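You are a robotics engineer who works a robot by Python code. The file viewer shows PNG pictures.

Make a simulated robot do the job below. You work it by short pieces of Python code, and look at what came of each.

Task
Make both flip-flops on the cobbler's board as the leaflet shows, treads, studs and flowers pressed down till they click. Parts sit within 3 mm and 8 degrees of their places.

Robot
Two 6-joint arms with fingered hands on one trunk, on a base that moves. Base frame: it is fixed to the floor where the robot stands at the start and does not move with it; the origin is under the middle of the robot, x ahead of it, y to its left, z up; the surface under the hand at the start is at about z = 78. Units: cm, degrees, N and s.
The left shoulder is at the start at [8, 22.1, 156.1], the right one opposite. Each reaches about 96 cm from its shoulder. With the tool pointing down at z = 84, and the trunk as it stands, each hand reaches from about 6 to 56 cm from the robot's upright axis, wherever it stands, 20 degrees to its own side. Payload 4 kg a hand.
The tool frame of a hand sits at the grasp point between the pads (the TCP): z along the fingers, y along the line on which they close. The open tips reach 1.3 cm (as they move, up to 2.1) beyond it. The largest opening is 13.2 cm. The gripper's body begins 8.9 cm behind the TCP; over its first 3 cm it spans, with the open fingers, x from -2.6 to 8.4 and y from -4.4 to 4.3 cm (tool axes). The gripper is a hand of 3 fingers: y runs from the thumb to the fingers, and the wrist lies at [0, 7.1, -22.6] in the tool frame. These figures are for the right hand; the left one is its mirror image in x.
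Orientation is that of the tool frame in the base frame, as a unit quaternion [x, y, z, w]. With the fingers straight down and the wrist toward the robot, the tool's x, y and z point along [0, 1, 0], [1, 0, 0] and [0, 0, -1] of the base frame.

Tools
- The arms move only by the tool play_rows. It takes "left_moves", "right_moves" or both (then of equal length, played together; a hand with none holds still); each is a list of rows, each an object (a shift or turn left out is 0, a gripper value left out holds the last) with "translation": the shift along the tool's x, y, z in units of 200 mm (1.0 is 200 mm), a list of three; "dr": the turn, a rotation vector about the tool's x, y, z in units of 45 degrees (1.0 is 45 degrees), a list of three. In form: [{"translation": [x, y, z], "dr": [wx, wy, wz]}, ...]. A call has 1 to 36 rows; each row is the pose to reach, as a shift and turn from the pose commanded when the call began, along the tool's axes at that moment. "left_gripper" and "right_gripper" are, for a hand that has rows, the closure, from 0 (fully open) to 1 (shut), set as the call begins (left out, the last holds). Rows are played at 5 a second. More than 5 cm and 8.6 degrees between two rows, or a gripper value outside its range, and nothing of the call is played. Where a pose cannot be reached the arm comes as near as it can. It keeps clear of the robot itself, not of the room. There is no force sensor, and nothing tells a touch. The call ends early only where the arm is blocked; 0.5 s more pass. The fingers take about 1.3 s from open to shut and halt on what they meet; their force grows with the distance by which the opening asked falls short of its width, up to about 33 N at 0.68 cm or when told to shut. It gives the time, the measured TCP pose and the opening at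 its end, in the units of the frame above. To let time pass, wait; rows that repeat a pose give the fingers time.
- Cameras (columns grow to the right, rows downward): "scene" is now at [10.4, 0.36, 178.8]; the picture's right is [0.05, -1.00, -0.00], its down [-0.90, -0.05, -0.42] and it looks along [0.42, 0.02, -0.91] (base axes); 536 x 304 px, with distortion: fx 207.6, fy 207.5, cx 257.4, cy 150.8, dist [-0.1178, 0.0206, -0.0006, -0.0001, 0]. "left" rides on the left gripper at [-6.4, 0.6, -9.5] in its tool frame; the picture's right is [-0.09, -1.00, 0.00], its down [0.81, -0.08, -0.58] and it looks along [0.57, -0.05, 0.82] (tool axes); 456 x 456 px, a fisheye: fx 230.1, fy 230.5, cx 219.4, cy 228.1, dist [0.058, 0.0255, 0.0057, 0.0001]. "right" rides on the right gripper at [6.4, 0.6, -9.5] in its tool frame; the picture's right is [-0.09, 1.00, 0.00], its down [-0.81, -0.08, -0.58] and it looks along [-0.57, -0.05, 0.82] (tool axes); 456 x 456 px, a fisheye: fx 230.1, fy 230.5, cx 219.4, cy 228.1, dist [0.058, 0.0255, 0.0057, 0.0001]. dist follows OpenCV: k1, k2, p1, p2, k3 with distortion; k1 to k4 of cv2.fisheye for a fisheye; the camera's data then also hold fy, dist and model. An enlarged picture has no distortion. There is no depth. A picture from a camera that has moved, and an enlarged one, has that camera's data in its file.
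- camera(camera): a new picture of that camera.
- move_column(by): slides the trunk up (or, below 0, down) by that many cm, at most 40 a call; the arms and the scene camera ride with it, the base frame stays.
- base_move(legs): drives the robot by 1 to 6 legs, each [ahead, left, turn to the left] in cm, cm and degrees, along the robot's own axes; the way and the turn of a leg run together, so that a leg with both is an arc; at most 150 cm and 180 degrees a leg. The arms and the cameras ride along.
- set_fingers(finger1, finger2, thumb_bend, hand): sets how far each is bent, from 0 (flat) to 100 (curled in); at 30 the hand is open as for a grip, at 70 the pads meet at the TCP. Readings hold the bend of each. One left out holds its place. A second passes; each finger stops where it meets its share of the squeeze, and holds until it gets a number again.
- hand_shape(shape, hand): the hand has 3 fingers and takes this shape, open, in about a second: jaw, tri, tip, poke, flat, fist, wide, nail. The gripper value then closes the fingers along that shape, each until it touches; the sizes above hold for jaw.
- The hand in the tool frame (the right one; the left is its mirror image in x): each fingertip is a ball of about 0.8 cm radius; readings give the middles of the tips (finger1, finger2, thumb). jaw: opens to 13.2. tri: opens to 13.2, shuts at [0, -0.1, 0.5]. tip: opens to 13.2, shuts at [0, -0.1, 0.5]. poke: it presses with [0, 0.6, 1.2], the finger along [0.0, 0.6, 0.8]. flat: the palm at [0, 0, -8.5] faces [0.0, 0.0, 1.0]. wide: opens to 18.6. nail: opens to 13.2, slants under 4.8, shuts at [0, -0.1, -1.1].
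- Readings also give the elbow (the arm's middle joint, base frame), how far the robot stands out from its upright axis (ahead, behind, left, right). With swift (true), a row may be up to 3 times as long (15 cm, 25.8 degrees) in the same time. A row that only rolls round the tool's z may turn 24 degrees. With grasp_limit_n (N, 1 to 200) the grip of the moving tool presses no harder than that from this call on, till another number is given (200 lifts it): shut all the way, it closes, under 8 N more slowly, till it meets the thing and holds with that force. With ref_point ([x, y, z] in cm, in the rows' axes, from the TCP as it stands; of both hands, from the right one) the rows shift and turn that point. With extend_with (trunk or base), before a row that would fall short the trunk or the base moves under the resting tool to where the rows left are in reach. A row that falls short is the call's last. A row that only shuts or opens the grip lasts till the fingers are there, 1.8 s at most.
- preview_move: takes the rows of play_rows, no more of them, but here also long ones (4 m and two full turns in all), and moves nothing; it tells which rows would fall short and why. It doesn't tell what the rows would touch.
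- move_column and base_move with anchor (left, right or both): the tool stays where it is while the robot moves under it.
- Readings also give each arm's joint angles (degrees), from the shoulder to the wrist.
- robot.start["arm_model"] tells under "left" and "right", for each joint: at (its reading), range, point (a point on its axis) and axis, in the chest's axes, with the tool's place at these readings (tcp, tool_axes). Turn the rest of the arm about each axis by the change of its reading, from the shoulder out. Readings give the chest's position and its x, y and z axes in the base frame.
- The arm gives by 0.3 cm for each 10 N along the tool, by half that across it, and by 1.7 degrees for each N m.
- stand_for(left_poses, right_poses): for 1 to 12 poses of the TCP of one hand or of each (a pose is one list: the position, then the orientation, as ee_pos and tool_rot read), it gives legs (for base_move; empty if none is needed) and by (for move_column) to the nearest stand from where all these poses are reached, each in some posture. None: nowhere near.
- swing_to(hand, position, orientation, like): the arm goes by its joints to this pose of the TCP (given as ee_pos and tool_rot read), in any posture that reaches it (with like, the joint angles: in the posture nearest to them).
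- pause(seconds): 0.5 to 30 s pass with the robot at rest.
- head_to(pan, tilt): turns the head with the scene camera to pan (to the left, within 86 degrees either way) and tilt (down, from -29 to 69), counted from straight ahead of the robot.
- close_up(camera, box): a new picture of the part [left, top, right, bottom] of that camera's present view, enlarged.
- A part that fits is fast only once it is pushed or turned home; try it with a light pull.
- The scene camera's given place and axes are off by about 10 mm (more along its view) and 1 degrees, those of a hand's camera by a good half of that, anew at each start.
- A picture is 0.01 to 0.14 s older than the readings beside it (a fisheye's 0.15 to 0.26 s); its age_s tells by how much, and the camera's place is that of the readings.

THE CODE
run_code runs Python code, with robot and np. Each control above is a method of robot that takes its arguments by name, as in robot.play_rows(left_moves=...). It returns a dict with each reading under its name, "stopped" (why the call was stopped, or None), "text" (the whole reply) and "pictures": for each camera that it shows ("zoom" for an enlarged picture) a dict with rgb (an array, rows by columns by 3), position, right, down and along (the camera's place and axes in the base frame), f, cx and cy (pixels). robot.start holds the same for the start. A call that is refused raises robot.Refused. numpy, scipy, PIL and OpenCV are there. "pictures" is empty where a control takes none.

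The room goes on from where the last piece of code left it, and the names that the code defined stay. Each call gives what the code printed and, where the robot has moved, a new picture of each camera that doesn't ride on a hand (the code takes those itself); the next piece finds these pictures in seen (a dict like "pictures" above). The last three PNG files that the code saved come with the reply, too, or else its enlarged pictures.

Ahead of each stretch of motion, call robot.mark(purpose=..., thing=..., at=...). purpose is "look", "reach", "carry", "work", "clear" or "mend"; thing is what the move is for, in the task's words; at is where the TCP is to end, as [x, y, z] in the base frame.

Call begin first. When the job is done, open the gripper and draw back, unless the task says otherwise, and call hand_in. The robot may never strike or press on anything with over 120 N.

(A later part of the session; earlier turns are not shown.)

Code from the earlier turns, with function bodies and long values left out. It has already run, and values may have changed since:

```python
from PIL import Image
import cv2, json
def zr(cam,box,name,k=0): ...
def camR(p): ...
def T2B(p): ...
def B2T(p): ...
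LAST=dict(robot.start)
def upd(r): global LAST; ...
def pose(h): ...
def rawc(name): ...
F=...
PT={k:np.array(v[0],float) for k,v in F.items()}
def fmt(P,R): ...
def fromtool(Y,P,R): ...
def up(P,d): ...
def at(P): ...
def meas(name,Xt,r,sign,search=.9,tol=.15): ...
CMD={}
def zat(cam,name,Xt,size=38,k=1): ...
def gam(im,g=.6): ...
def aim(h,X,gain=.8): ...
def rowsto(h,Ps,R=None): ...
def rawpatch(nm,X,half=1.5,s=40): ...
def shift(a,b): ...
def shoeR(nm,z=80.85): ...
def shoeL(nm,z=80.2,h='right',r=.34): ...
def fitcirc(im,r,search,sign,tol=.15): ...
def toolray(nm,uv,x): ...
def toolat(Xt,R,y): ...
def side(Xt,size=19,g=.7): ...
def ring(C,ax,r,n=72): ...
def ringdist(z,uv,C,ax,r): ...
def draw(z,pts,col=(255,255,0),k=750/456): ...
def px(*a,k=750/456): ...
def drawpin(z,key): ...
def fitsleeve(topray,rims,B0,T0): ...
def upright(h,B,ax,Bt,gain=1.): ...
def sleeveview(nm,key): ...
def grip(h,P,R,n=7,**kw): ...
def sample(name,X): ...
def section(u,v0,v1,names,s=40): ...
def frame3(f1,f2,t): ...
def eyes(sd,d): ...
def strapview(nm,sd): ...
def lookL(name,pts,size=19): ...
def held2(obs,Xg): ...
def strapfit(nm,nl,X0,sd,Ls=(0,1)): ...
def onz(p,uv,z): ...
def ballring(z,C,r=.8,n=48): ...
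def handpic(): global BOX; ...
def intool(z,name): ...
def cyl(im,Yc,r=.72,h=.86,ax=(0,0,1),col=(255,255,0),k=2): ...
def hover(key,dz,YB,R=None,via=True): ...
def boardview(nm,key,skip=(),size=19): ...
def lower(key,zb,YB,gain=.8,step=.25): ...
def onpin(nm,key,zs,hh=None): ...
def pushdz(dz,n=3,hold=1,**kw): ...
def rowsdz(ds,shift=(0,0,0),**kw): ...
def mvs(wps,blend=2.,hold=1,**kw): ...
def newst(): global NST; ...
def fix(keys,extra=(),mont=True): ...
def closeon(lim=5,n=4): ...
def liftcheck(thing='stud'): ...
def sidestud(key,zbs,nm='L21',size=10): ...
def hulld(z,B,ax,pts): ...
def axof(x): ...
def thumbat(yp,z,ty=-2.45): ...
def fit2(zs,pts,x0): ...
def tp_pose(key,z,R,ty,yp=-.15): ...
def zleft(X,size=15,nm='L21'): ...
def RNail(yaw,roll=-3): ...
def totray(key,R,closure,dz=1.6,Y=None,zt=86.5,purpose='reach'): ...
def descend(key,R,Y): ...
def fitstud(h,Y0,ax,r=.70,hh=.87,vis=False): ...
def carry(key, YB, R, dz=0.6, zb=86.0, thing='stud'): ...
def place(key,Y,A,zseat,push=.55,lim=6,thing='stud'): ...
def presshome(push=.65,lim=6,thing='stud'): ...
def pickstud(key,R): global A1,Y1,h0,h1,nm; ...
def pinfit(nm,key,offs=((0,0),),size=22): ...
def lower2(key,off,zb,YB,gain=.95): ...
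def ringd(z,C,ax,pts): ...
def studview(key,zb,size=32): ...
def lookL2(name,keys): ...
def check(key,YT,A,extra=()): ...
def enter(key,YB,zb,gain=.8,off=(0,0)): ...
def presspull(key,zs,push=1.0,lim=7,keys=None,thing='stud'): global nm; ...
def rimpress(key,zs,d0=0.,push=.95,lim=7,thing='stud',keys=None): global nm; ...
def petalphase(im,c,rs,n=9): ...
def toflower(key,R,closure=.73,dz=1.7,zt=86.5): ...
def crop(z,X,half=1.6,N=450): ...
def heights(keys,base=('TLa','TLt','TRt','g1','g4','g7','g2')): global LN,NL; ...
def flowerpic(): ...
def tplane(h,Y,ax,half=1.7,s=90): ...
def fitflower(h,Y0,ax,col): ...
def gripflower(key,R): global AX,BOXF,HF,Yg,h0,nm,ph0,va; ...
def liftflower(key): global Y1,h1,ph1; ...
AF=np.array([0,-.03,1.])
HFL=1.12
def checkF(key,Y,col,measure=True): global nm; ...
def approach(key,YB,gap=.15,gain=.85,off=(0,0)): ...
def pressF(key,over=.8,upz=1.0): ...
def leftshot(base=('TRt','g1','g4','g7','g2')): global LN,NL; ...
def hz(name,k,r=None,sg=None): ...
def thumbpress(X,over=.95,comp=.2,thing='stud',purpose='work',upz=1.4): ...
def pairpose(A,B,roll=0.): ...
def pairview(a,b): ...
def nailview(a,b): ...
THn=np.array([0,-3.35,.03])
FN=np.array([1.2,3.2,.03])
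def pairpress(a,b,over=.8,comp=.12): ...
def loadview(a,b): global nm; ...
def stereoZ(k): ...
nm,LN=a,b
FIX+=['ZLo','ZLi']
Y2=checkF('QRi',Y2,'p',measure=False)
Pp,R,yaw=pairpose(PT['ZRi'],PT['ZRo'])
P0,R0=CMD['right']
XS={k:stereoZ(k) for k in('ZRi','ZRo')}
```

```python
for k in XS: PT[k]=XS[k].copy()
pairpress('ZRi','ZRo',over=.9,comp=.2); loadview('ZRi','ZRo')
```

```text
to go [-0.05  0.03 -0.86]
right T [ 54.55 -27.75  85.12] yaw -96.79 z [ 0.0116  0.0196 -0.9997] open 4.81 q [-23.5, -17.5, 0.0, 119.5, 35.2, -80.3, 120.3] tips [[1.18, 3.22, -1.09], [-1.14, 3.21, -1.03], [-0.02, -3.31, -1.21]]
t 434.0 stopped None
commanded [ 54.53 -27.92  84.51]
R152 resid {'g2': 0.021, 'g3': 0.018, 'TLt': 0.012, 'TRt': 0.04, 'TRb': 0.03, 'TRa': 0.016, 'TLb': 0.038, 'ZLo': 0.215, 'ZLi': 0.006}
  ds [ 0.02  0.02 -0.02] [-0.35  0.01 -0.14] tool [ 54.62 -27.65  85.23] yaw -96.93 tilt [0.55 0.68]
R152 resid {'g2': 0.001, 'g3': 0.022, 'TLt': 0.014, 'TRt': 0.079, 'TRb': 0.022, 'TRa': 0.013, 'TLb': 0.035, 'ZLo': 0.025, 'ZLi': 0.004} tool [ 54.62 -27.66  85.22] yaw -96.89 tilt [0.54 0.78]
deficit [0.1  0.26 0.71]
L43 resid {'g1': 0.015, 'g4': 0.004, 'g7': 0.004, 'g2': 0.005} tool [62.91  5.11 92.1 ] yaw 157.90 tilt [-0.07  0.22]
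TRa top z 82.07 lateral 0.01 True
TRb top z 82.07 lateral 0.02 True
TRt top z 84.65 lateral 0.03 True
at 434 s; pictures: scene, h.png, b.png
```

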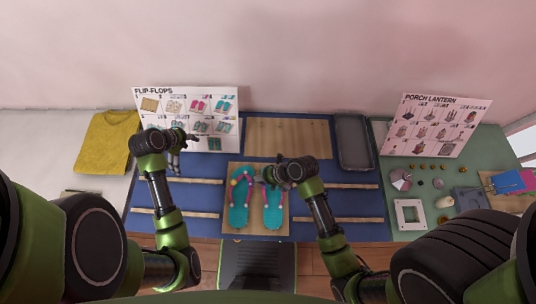

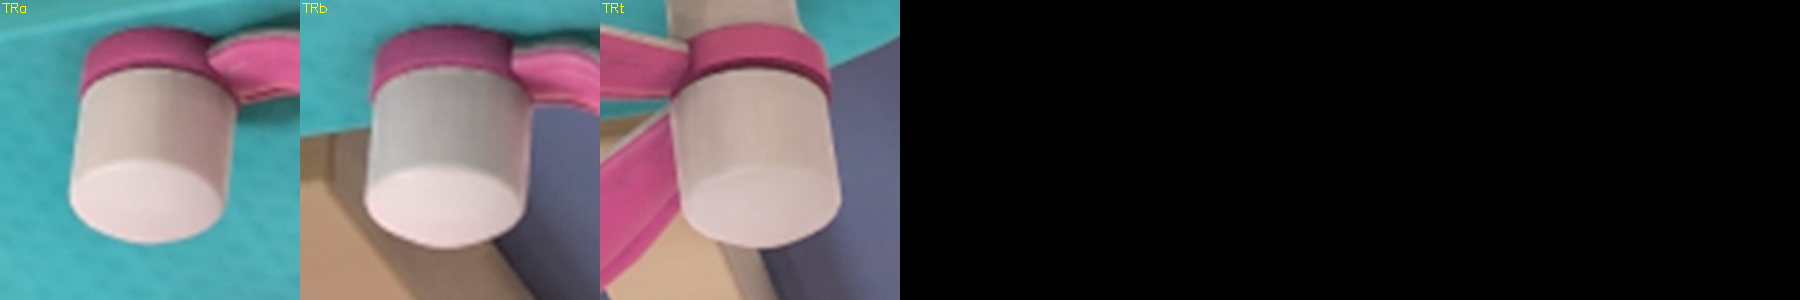

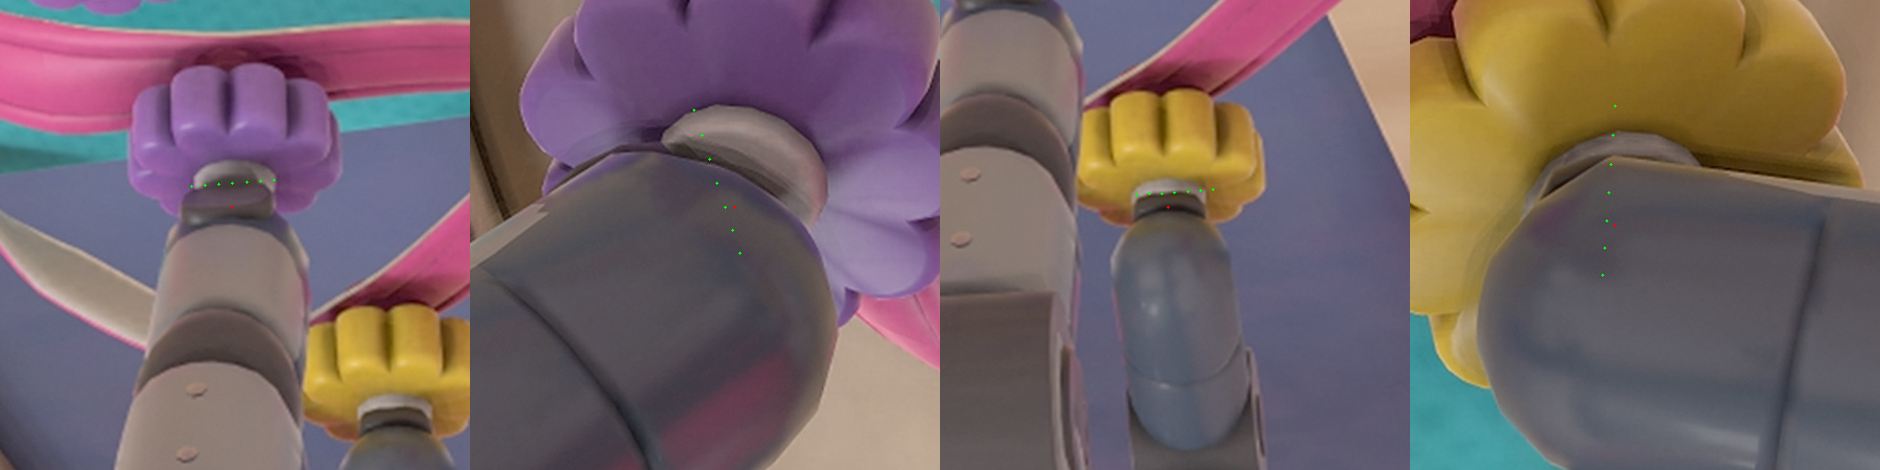

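```python
P0,R0=CMD['right']; R=RNail(-100,-2); YP=np.array([-.03,.07,-.92]); Ph=toolat(up(PT['ZRo'],1.5),R,YP)
robot.mark(purpose='clear',thing='flowers',at=at(up(P0,1.9)))
rowsdz([.4,.9,1.5,1.9])
robot.mark(purpose='reach',thing='flower',at=at(Ph))
mvs([(up(CMD['right'][0],.3),R0,1.),(up(Ph,.7),R,2.),(Ph,R,.5)],blend=.6,right_gripper=.73)
nm=fix(FIX,extra=['ZRo','ZRi'],mont=False)
heights(['ZRi','TRa','TRb','TRt'],base=('g1','g4','g7','g2','TLt'))
m=meas(nm,PT['ZRo'],.46,-1,search=.3,tol=.05); print((m['X']-PT['ZRo']).round(2),m['ok'])
try: stereoZ('ZRi')
except Exception as e: print(e)
```

```text
right T [ 54.66 -27.89  86.32] yaw -96.79 z [ 0.0039 -0.0011 -1.    ] open 4.9 q [-23.7, -17.1, 0.0, 121.4, 34.2, -82.7, 122.0] tips [[1.17, 3.18, -1.0], [-1.14, 3.21, -1.03], [-0.02, -3.35, -1.15]]
t 435.3 stopped None
7 rows
right T [ 55.47 -30.94  85.84] yaw -99.81 z [-0.006  -0.0337 -0.9994] open 3.56 q [-18.9, -17.3, 0.0, 121.2, 33.1, -84.6, 120.6] tips [[1.22, 2.64, -1.04], [-1.19, 2.46, -1.13], [-0.08, -2.56, -1.23]]
t 436.8 stopped None
R153 resid {'g2': 0.013, 'g3': 0.027, 'TRt': 0.014, 'TRb': 0.019, 'TRa': 0.012, 'ZLo': 0.012, 'ZLi': 0.023}
  ds [0.05 0.01 0.11] [-0.05  0.1  -0.06] tool [ 55.43 -30.95  86.01] yaw -99.86 tilt [-0.39 -1.85]
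R153 resid {'g2': 0.012, 'g3': 0.028, 'TRt': 0.015, 'TRb': 0.018, 'TRa': 0.01, 'ZLo': 0.008, 'ZLi': 0.02} tool [ 55.43 -30.95  86.01] yaw -99.85 tilt [-0.41 -1.84]
L44 resid {'g1': 0.009, 'g4': 0.007, 'g7': 0.002, 'g2': 0.015, 'TLt': 0.004} tool [62.98  5.09 92.11] yaw 157.94 tilt [-0.06  0.19]
ZRi top z 85.33 lateral 0.01 True
TRa top z 82.08 lateral 0.01 True
TRb top z 82.09 lateral 0.02 True
TRt top z 84.67 lateral 0.02 True
[-0.05 -0.08  0.  ] True
ZRi stereo [ 54.97 -24.51  85.31] [np.True_, np.True_]
at 437 s; pictures: scene, h.png
```

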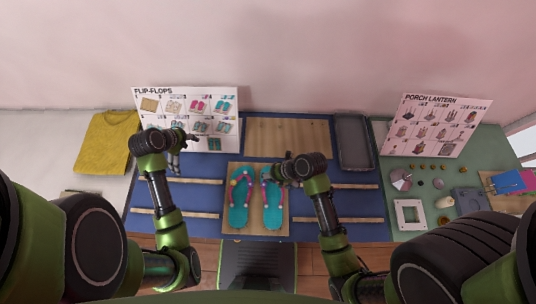

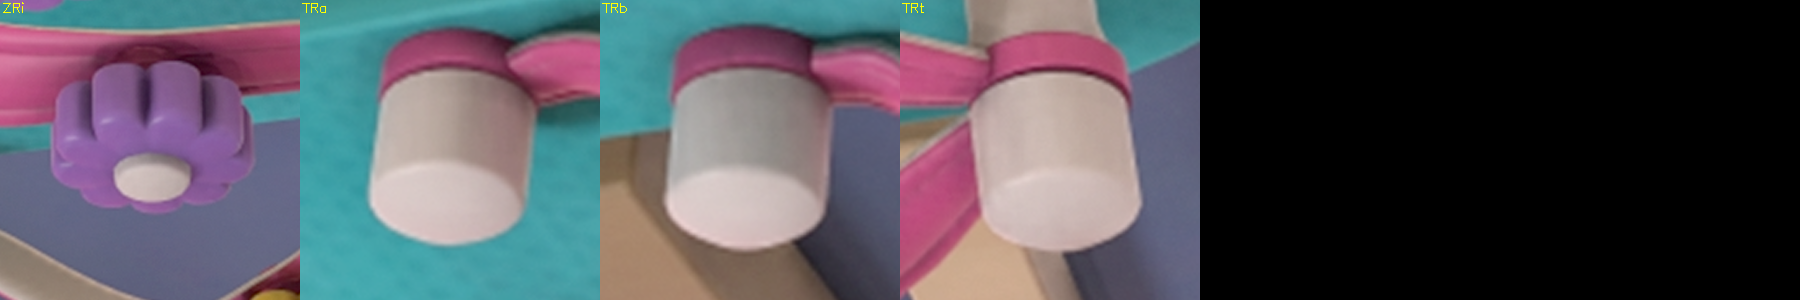

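```python
PT['ZRi']=np.array([54.97,-24.51,85.32]); PT['ZRo']=np.array([55.28,-31.05,85.32])
def fview(key):
    global nm
    nm=fix([k for k in FIX if k!=key],extra=[key],mont=False); m=meas(nm,PT[key],.46,-1,search=.45,tol=.05); p=rawc(nm); d=B2T(camR(p)@m['d']); o=B2T(p['position']); N=PT[key]
    t=((N-o)[:2]@d[:2])/(d[:2]@d[:2]); X=o+t*d; print(key,'top z by right cam %.2f'%X[2],'lateral %.2f'%np.linalg.norm((X-N)[:2]),m['ok'],'tool z %.2f'%B2T(CMD['right'][0])[2])
    zl=zleft(up(PT[key],-.4),size=14,nm=LN); zr_=zat('right',nm,up(PT[key],-.3),size=55)
    for z in(zl,zr_): draw(z,ring(PT[key],[0,0,1],.46,24),(0,255,0)); draw(z,ring(up(PT[key],-.87),[0,0,1],1.28,48))
    return np.hstack([cv2.resize(x['big'],(650,650),interpolation=cv2.INTER_AREA) for x in(zl,zr_)])
def pullF(key,R,lim=1.3,dz=.32):
    Pg=toolat(PT[key],R,YP); robot.mark(purpose='reach',thing='flower',at=at(Pg))
    P0,R0=CMD['right']; Ps=[P0+(Pg-P0)*np.array([min(1,s*1.6),min(1,s*1.6),s]) for s in(.25,.6,.88,1.)]
    upd(robot.play_rows(right_moves=rowsto('right',Ps,R))); CMD['right']=(Pg,R)
    closeon(lim=lim,n=6); a=fview(key)
    robot.mark(purpose='work',thing='flower',at=at(up(CMD['right'][0],dz)))
    rowsdz([dz*.35,dz*.7,dz,dz,dz],right_gripper=1.,grasp_limit_n=lim); b=fview(key)
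    Image.fromarray(np.vstack([a,b])).save('b.png')
pullF('ZRo',R)
```

```text
right T [ 55.21 -31.15  84.16] yaw -99.81 z [-0.0041 -0.0343 -0.9994] open 1.77 q [-18.9, -17.9, 0.0, 118.9, 33.3, -82.2, 119.0] tips [[1.24, 1.68, -1.01], [-1.19, 1.52, -1.07], [-0.01, -1.9, -1.16]]
t 439.9 stopped None
R154 resid {'g2': 0.01, 'g3': 0.02, 'TRt': 0.017, 'TRb': 0.016, 'TRa': 0.017, 'ZLi': 0.009}
  ds [ 0.06 -0.08  0.06] [-0.09  0.05 -0.11] tool [ 55.26 -30.99  84.29] yaw -99.95 tilt [-0.26 -2.  ]
R154 resid {'g2': 0.013, 'g3': 0.023, 'TRt': 0.012, 'TRb': 0.017, 'TRa': 0.017, 'ZLi': 0.008} tool [ 55.27 -30.98  84.29] yaw -99.93 tilt [-0.26 -2.01]
ZRo top z by right cam 85.29 lateral 0.03 True tool z 84.29
right T [ 55.3  -30.89  84.46] yaw -99.81 z [-0.006  -0.0337 -0.9994] open 1.76 q [-18.9, -17.8, 0.0, 119.3, 33.3, -82.6, 119.3] tips [[1.21, 1.64, -1.05], [-1.19, 1.52, -1.07], [-0.01, -1.9, -1.16]]
t 441.0 stopped None
R155 resid {'g2': 0.004, 'g3': 0.01, 'TRt': 0.008, 'TRb': 0.02, 'TRa': 0.015, 'ZLi': 0.014}
  ds [ 0.04 -0.08 -0.09] [-0.15 -0.06  0.02] tool [ 55.28 -30.97  84.53] yaw -99.90 tilt [-0.28 -2.02]
R155 resid {'g2': 0.005, 'g3': 0.008, 'TRt': 0.009, 'TRb': 0.018, 'TRa': 0.015, 'ZLi': 0.012} tool [ 55.28 -30.97  84.53] yaw -99.90 tilt [-0.29 -2.02]
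ZRo top z by right cam 85.40 lateral 0.07 True tool z 84.53
at 441 s; pictures: scene, b.png
```

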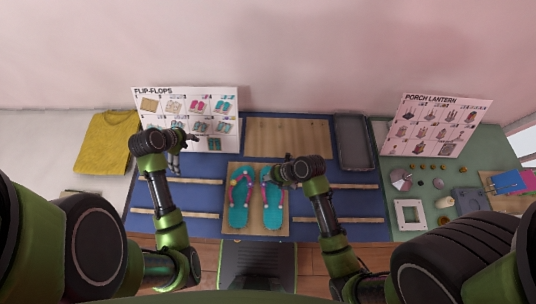

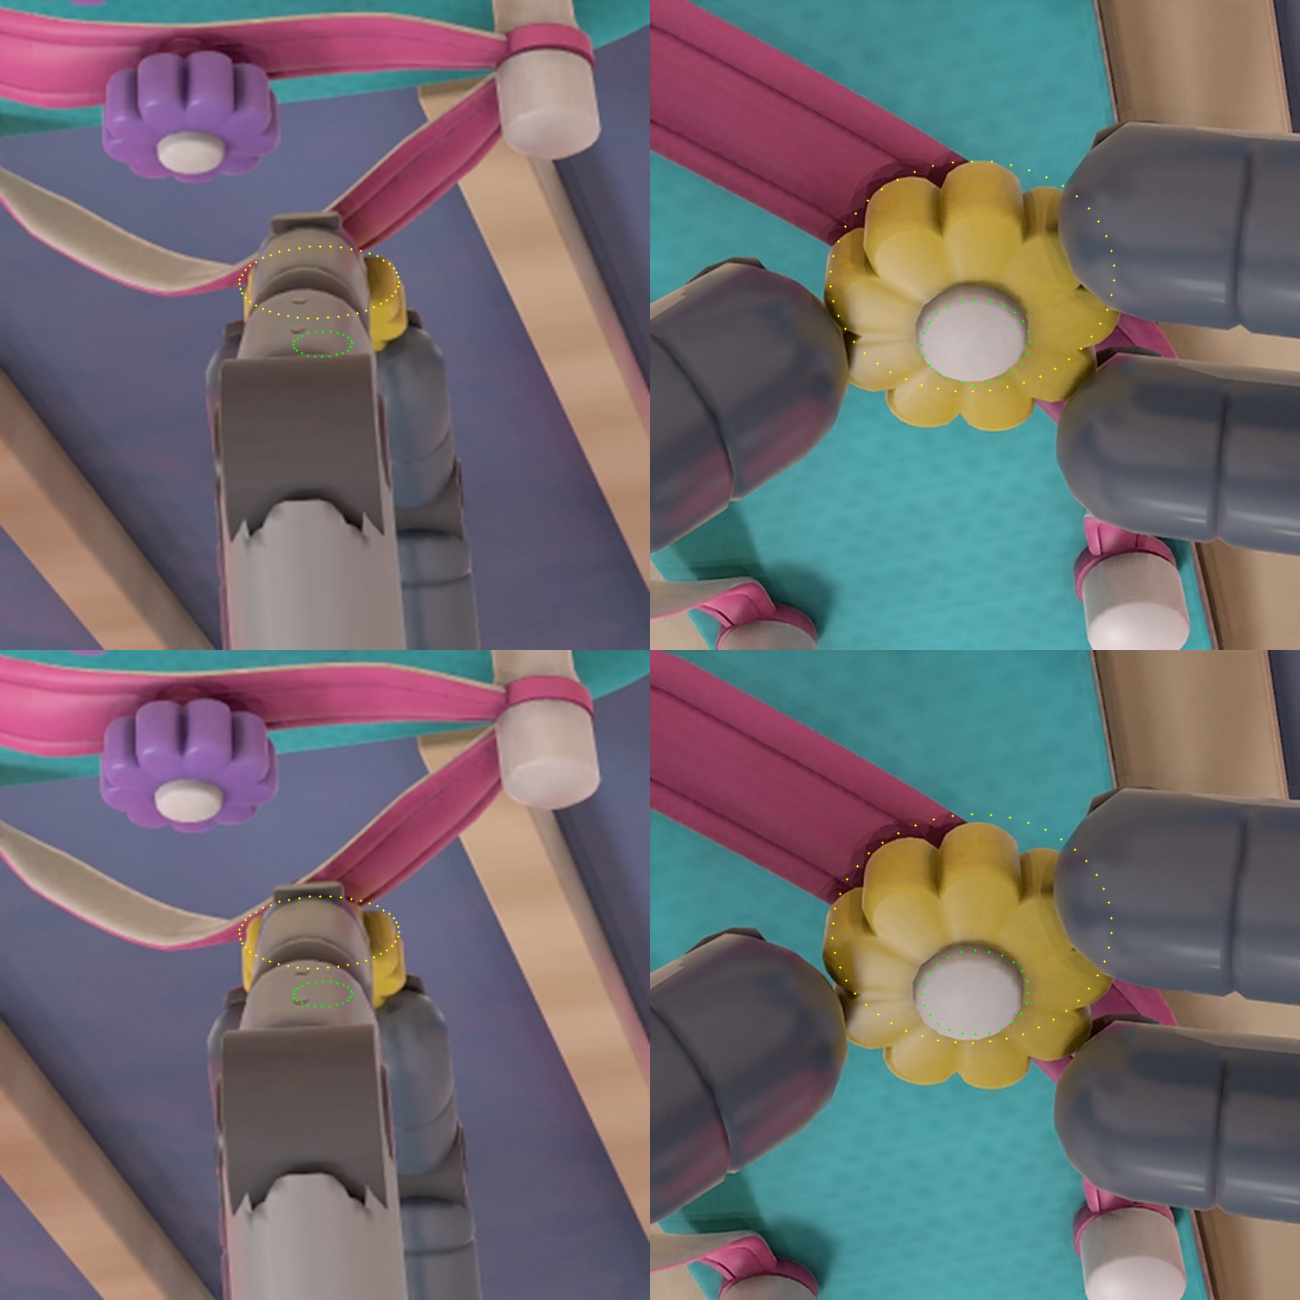

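```python
robot.mark(purpose='clear',thing='flower',at=at(up(CMD['right'][0],2.2)))
rowsdz([0,0,.05],right_gripper=.73,grasp_limit_n=200)
P0,R0=CMD['right']; R=RNail(-100,-2); Ph=toolat(up(PT['ZLo'],1.6),R,YP)
robot.mark(purpose='reach',thing='flower',at=at(Ph))
mvs([(np.array([P0[0],P0[1],87.4]),R0,2.),(np.array([Ph[0],Ph[1],87.4]),R,3.8),(up(Ph,.35),R,1.3),(Ph,R,.3)],blend=1.)
FIX+=['ZRi','ZRo']
nm=fix([k for k in FIX if k!='ZLo'],extra=['ZLo'],mont=False)
heights(['ZRo','ZRi','TRa','TRb','TRt'],base=('g1','g4','g7','g2','TLt'))
m=meas(nm,PT['ZLo'],.46,-1,search=.3,tol=.05); print((m['X']-PT['ZLo']).round(2),m['ok'])
```

```text
right T [ 55.33 -30.89  84.5 ] yaw -99.81 z [-0.006  -0.0337 -0.9994] open 3.6 q [-18.9, -17.7, 0.0, 119.3, 33.3, -82.7, 119.3] tips [[1.21, 2.59, -1.11], [-1.2, 2.59, -1.13], [0.0, -2.68, -1.19]]
t 442.6 stopped None
12 rows
right T [ 55.24 -12.51  85.85] yaw -99.79 z [-0.0065 -0.0356 -0.9993] open 3.61 q [-47.4, -1.7, 0.0, 106.7, 20.8, -72.9, 146.1] tips [[1.21, 2.59, -1.11], [-1.2, 2.59, -1.13], [0.0, -2.68, -1.19]]
t 445.1 stopped None
R156 resid {'g2': 0.025, 'g4': 0.043, 'g5': 0.014, 'TLt': 0.008, 'TLa': 0.028, 'TRt': 0.019, 'TRb': 0.006, 'TRa': 0.01, 'ZLi': 0.008, 'ZRi': 0.029}
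  ds [ 0.13 -0.03  0.12] [-0.15  0.06  0.02] tool [ 55.39 -12.54  86.02] yaw -99.81 tilt [-0.43 -1.98]
R156 resid {'g4': 0.045, 'g5': 0.016, 'TLt': 0.004, 'TLa': 0.022, 'TRt': 0.019, 'TRb': 0.015, 'TRa': 0.015, 'ZLi': 0.005, 'ZRi': 0.025} tool [ 55.39 -12.54  86.02] yaw -99.84 tilt [-0.43 -1.99]
L45 resid {'g1': 0.006, 'g2': 0.012, 'TLt': 0.008} tool [62.97  5.09 92.11] yaw 157.96 tilt [-0.08  0.22]
ZRo top z 85.30 lateral 0.06 True
ZRi top z 85.30 lateral 0.01 True
TRa top z 82.17 lateral 0.37 False
TRb top z 82.12 lateral 0.31 False
TRt top z 84.67 lateral 0.02 True
[ 0.01 -0.02  0.  ] True
at 445 s; pictures: scene, h.png
```

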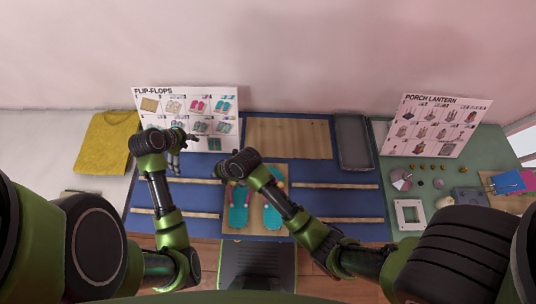

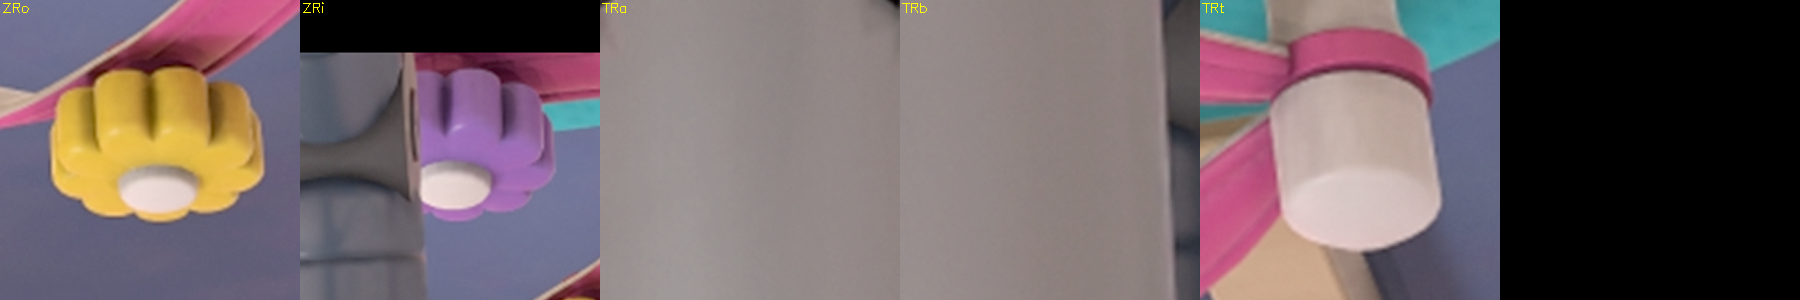

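```python
PT['ZLo'][:2]+=[.01,-.02]; pullF('ZLo',R)
```

```text
right T [ 55.3  -12.83  84.3 ] yaw -99.79 z [-0.0065 -0.0356 -0.9993] open 1.71 q [-47.0, -2.4, 0.0, 104.9, 21.3, -70.7, 144.8] tips [[1.19, 1.63, -1.2], [-1.13, 1.52, -1.09], [-0.03, -1.91, -1.17]]
t 449.4 stopped None
R157 resid {'g4': 0.031, 'g5': 0.026, 'TLt': 0.029, 'TLa': 0.006, 'TRb': 0.009, 'ZLi': 0.042, 'ZRi': 0.028}
  ds [ 0.06 -0.03  0.03] [-0.05  0.02  0.02] tool [ 55.35 -12.78  84.32] yaw -99.81 tilt [-0.38 -1.97]
R157 resid {'g2': 0.014, 'g4': 0.035, 'g5': 0.017, 'TLt': 0.024, 'TLa': 0.009, 'TRb': 0.007, 'ZLi': 0.04, 'ZRi': 0.034} tool [ 55.34 -12.79  84.3 ] yaw -99.79 tilt [-0.4  -1.98]
ZLo top z by right cam 85.34 lateral 0.04 True tool z 84.30
right T [ 55.26 -12.81  84.54] yaw -99.79 z [-0.0046 -0.0362 -0.9993] open 1.69 q [-47.0, -2.4, 0.0, 105.2, 21.2, -71.0, 145.0] tips [[1.19, 1.63, -1.2], [-1.13, 1.52, -1.09], [-0.03, -1.91, -1.17]]
t 450.5 stopped None
R158 resid {'g4': 0.017, 'g5': 0.023, 'TLt': 0.04, 'TLa': 0.011, 'TRt': 0.024, 'TRb': 0.01, 'ZLi': 0.034, 'ZRi': 0.031}
  ds [ 0.11  0.1  -0.09] [-0.14  0.09  0.13] tool [ 55.4  -12.81  84.5 ] yaw -99.75 tilt [-0.3  -2.01]
R158 resid {'g4': 0.018, 'g5': 0.018, 'TLt': 0.123, 'TLa': 0.011, 'TRt': 0.022, 'TRb': 0.006, 'ZLi': 0.028, 'ZRi': 0.044} tool [ 55.39 -12.81  84.49] yaw -99.71 tilt [-0.28 -2.07]
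ZLo top z by right cam 85.39 lateral 0.01 True tool z 84.49
at 451 s; pictures: scene, b.png
```

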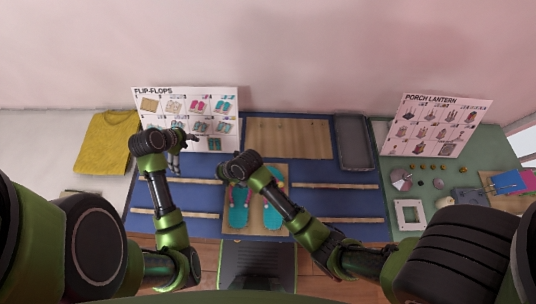

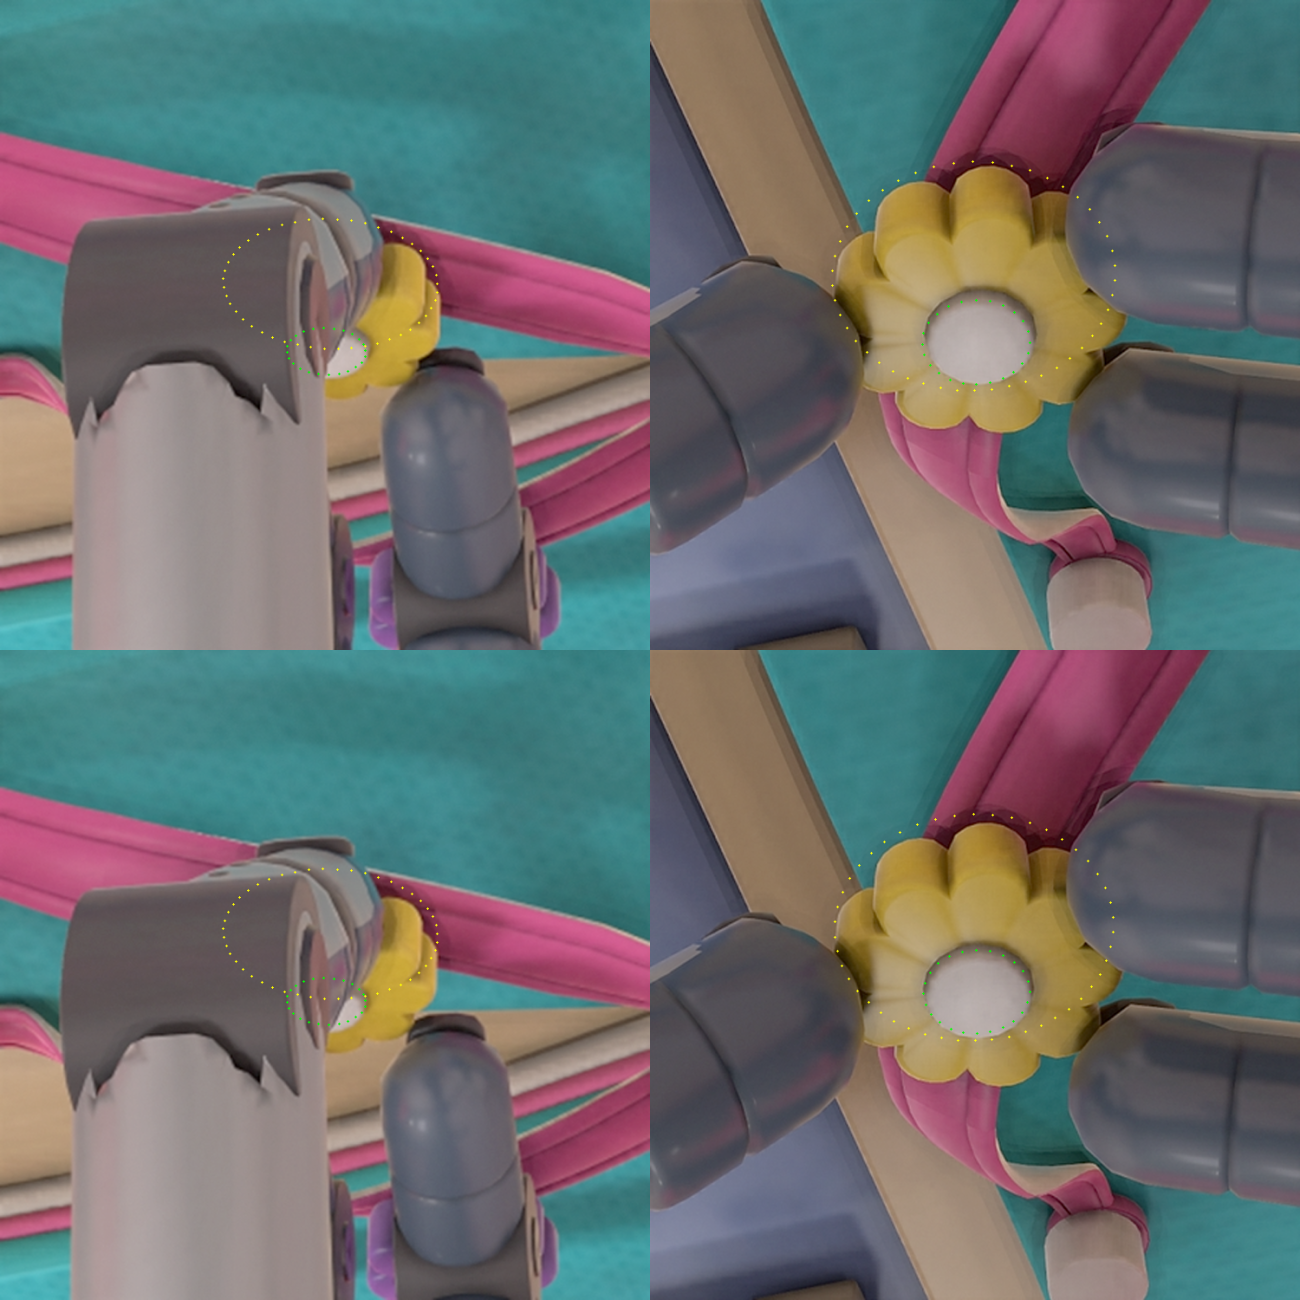

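```python
P0,R0=CMD['right']; Pe=T2B(np.array([55.,-42.,103.])); Re=RNail(-70,0)
robot.mark(purpose='clear',thing='flower',at=at(Pe))
rowsdz([0,0,0,.6,1.8,3.4],right_gripper=.73,grasp_limit_n=200)
P1=CMD['right'][0]
mvs([(up(P1,4.),R0,3.),(Pe,Re,4.)],blend=3.,right_gripper=0.)
out=heights(['TLa','TLb','TLt','TRa','TRb','TRt','ZLo','ZLi','ZRi','ZRo'],base=('g1','g4','g7','g2'))
z=zr if False else None
sc=robot.close_up(camera='scene',box=[205,152,305,242])['pictures']['zoom']['rgb']
Image.fromarray(gam(sc,.85)).resize((1000,int(1000*sc.shape[0]/sc.shape[1])),Image.BICUBIC).save('a.png')
z=zleft(np.array([52,-20,81.5]),size=100,nm=LN); Image.fromarray(cv2.resize(gam(z['rgb'],.75),(1100,1100),interpolation=cv2.INTER_CUBIC)).save('b.png')
```

```text
right T [ 55.27 -12.87  87.91] yaw -100.26 z [-0.0059 -0.04   -0.9992] open 3.6 q [-47.3, -1.5, 0.0, 110.0, 20.0, -76.3, 147.7] tips [[1.17, 2.6, -1.13], [-1.22, 2.58, -1.07], [-0.08, -2.62, -1.19]]
t 453.0 stopped None
12 rows
right T [ 55.08 -31.57  99.04] yaw -81.18 z [ 0.0111 -0.0075 -0.9999] open 13.04 q [-15.5, -8.0, 0.0, 136.5, 44.1, -114.9, 120.1] tips [[1.19, 7.4, 0.51], [-1.16, 7.47, 0.54], [-0.08, -7.53, 0.38]]
t 455.0 stopped None
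L46 resid {'g1': 0.008, 'g4': 0.007, 'g7': 0.001, 'g2': 0.015} tool [63.    5.06 92.1 ] yaw 157.95 tilt [-0.07  0.19]
TLa top z 82.07 lateral 0.05 True
TLb top z 82.09 lateral 0.02 True
TLt top z 84.67 lateral 0.00 True
TRa top z 82.08 lateral 0.02 True
TRb top z 82.09 lateral 0.02 True
TRt top z 84.67 lateral 0.02 True
ZLo top z 85.32 lateral 0.01 True
ZLi top z 85.34 lateral 0.01 True
ZRi top z 85.30 lateral 0.01 True
ZRo top z 85.31 lateral 0.05 True
at 455 s; pictures: scene, h.png, a.png, b.png
```

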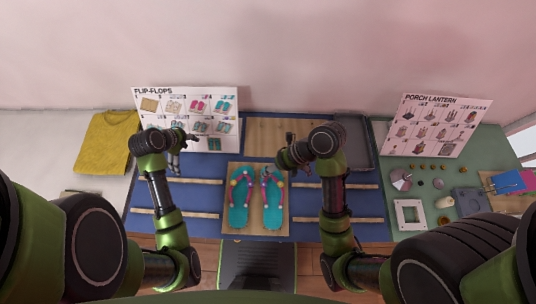

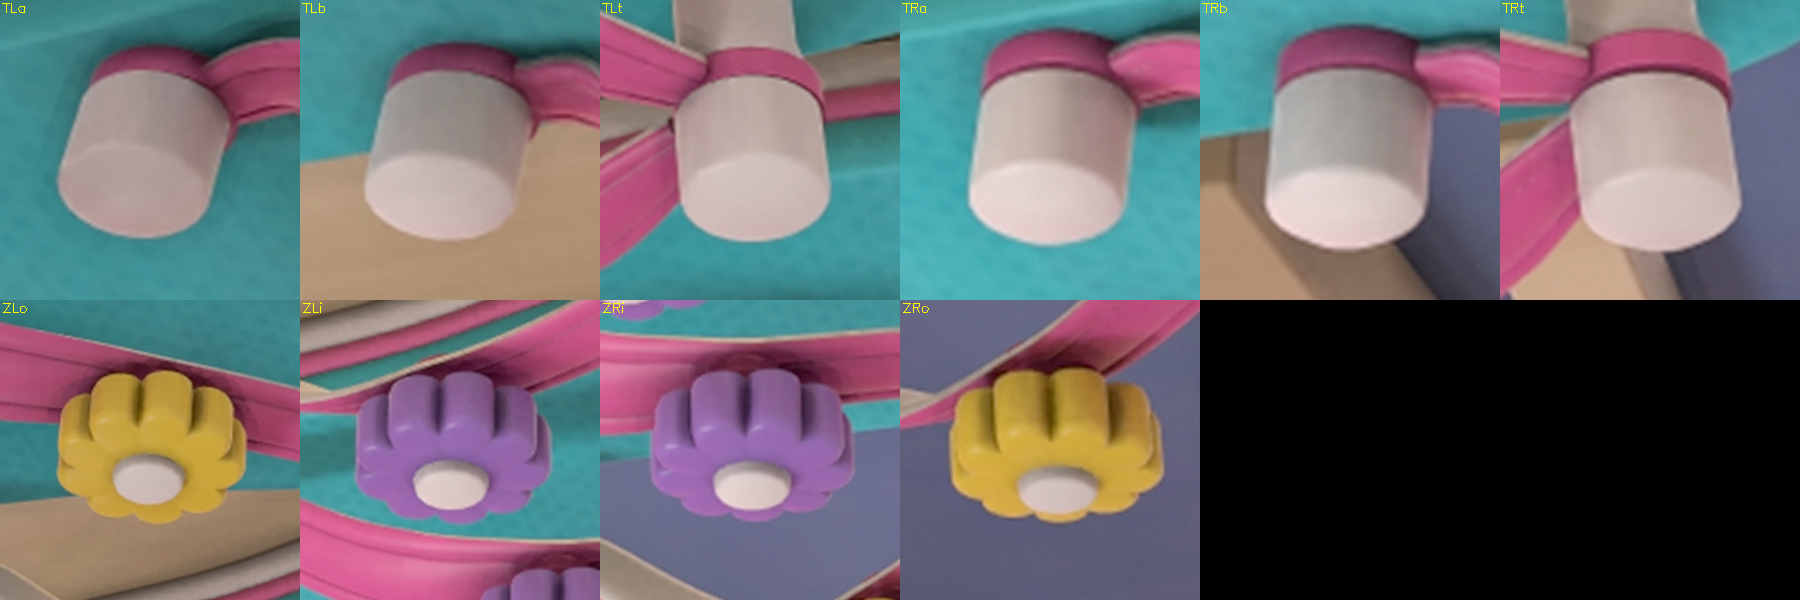

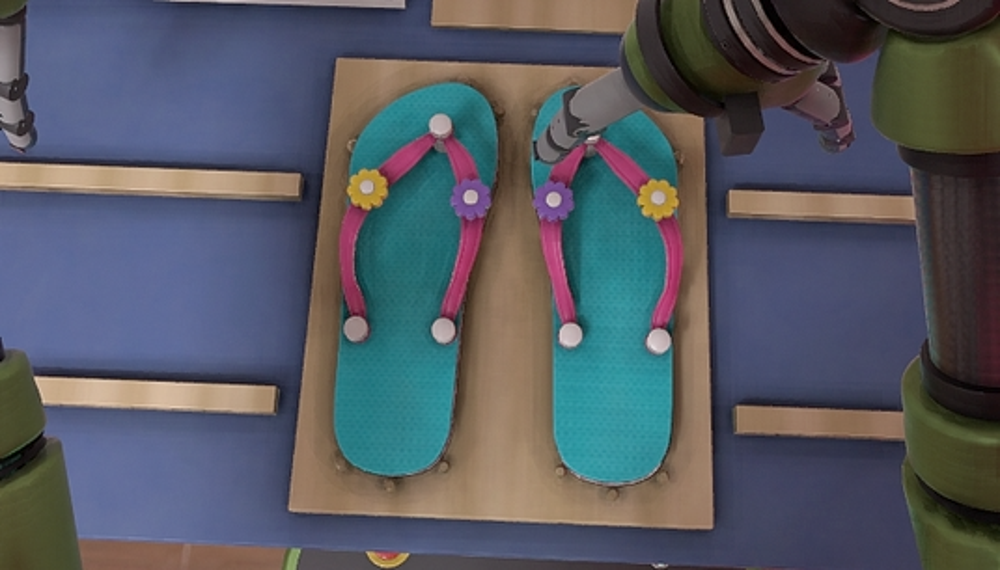

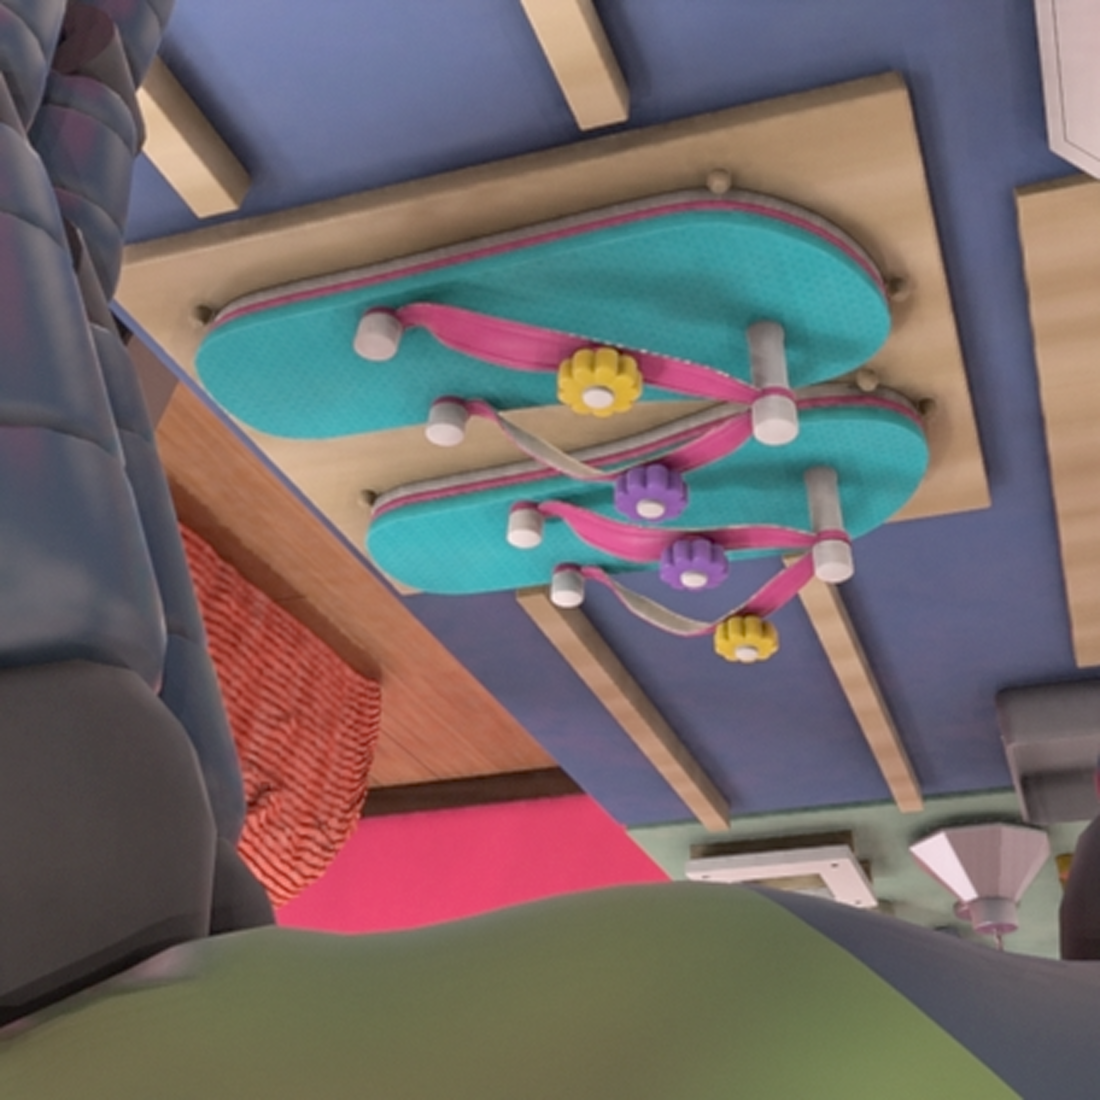

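```python
print(LAST['text'][:500]); print(LAST['left_opening'],LAST['right_opening'])
lf=robot.close_up(camera='scene',box=[160,100,250,156])['pictures']['zoom']['rgb']
Image.fromarray(gam(lf,.9)).resize((1400,int(1400*lf.shape[0]/lf.shape[1])),Image.BICUBIC).save('a.png')
s0=robot.start['pictures']['scene']['rgb']; s1=robot.camera(camera='scene')['pictures']['scene']['rgb']
Image.fromarray(np.vstack([s0,s1])).resize((1340,1520),Image.BICUBIC).save('b.png')
CMD['right']=pose('right'); nm=fix(['g2','g3','g4','g5','g6','g10','g11','g12','g1','TLt','TRt'],extra=['ZLo','ZLi','ZRi','ZRo','TRa','TRb','TLa','TLb'],mont=False)
z=zat('right',nm,np.array([52,-23,81.]),size=125); Image.fromarray(cv2.resize(gam(z['rgb'],.75),(1000,1000),interpolation=cv2.INTER_CUBIC)).save('c.png')
```

```text
time: 455.0
left_ee_pos: [55.48, 30.14, 92.26]
left_tool_rot: [0.717, -0.697, -0.002, -0.001]
left_opening: 13.08
left_shape: jaw
left_bend: [30.0, 30.0, 31.0]
left_fingertips: [[-1.15, 7.38, 0.53], [1.16, 7.35, 0.47], [0.01, -7.44, 0.41]]
left_joint angles: [19.2, -12.3, 0.0, 127.7, 24.7, -83.5, 143.5]
left_elbow: [24.17, 7.79, 103.63]
right_ee_pos: [63.12, -6.77, 99.04]
right_tool_rot: [0.96, 0.28, 0.006, 0.003]
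right_opening: 13.04
right_shape: nail
right_bend: [30.0, 30.0, 31.0]
right_finger
13.08 13.04
R159 resid {'g2': 0.023, 'g3': 0.027, 'g6': 0.003, 'TLt': 0.019, 'TRt': 0.048}
  ds [-0.09  0.09 -0.01] [ 0.17  0.1  -0.24] tool [ 55.11 -31.26  99.05] yaw -81.51 tilt [ 0.66 -0.26]
R159 resid {'g2': 0.017, 'g3': 0.03, 'g6': 0.031, 'g12': 0.016, 'TLt': 0.02, 'TRt': 0.062} tool [ 55.11 -31.23  99.01] yaw -81.51 tilt [ 0.66 -0.3 ]
at 455 s; pictures: a.png, b.png, c.png
```

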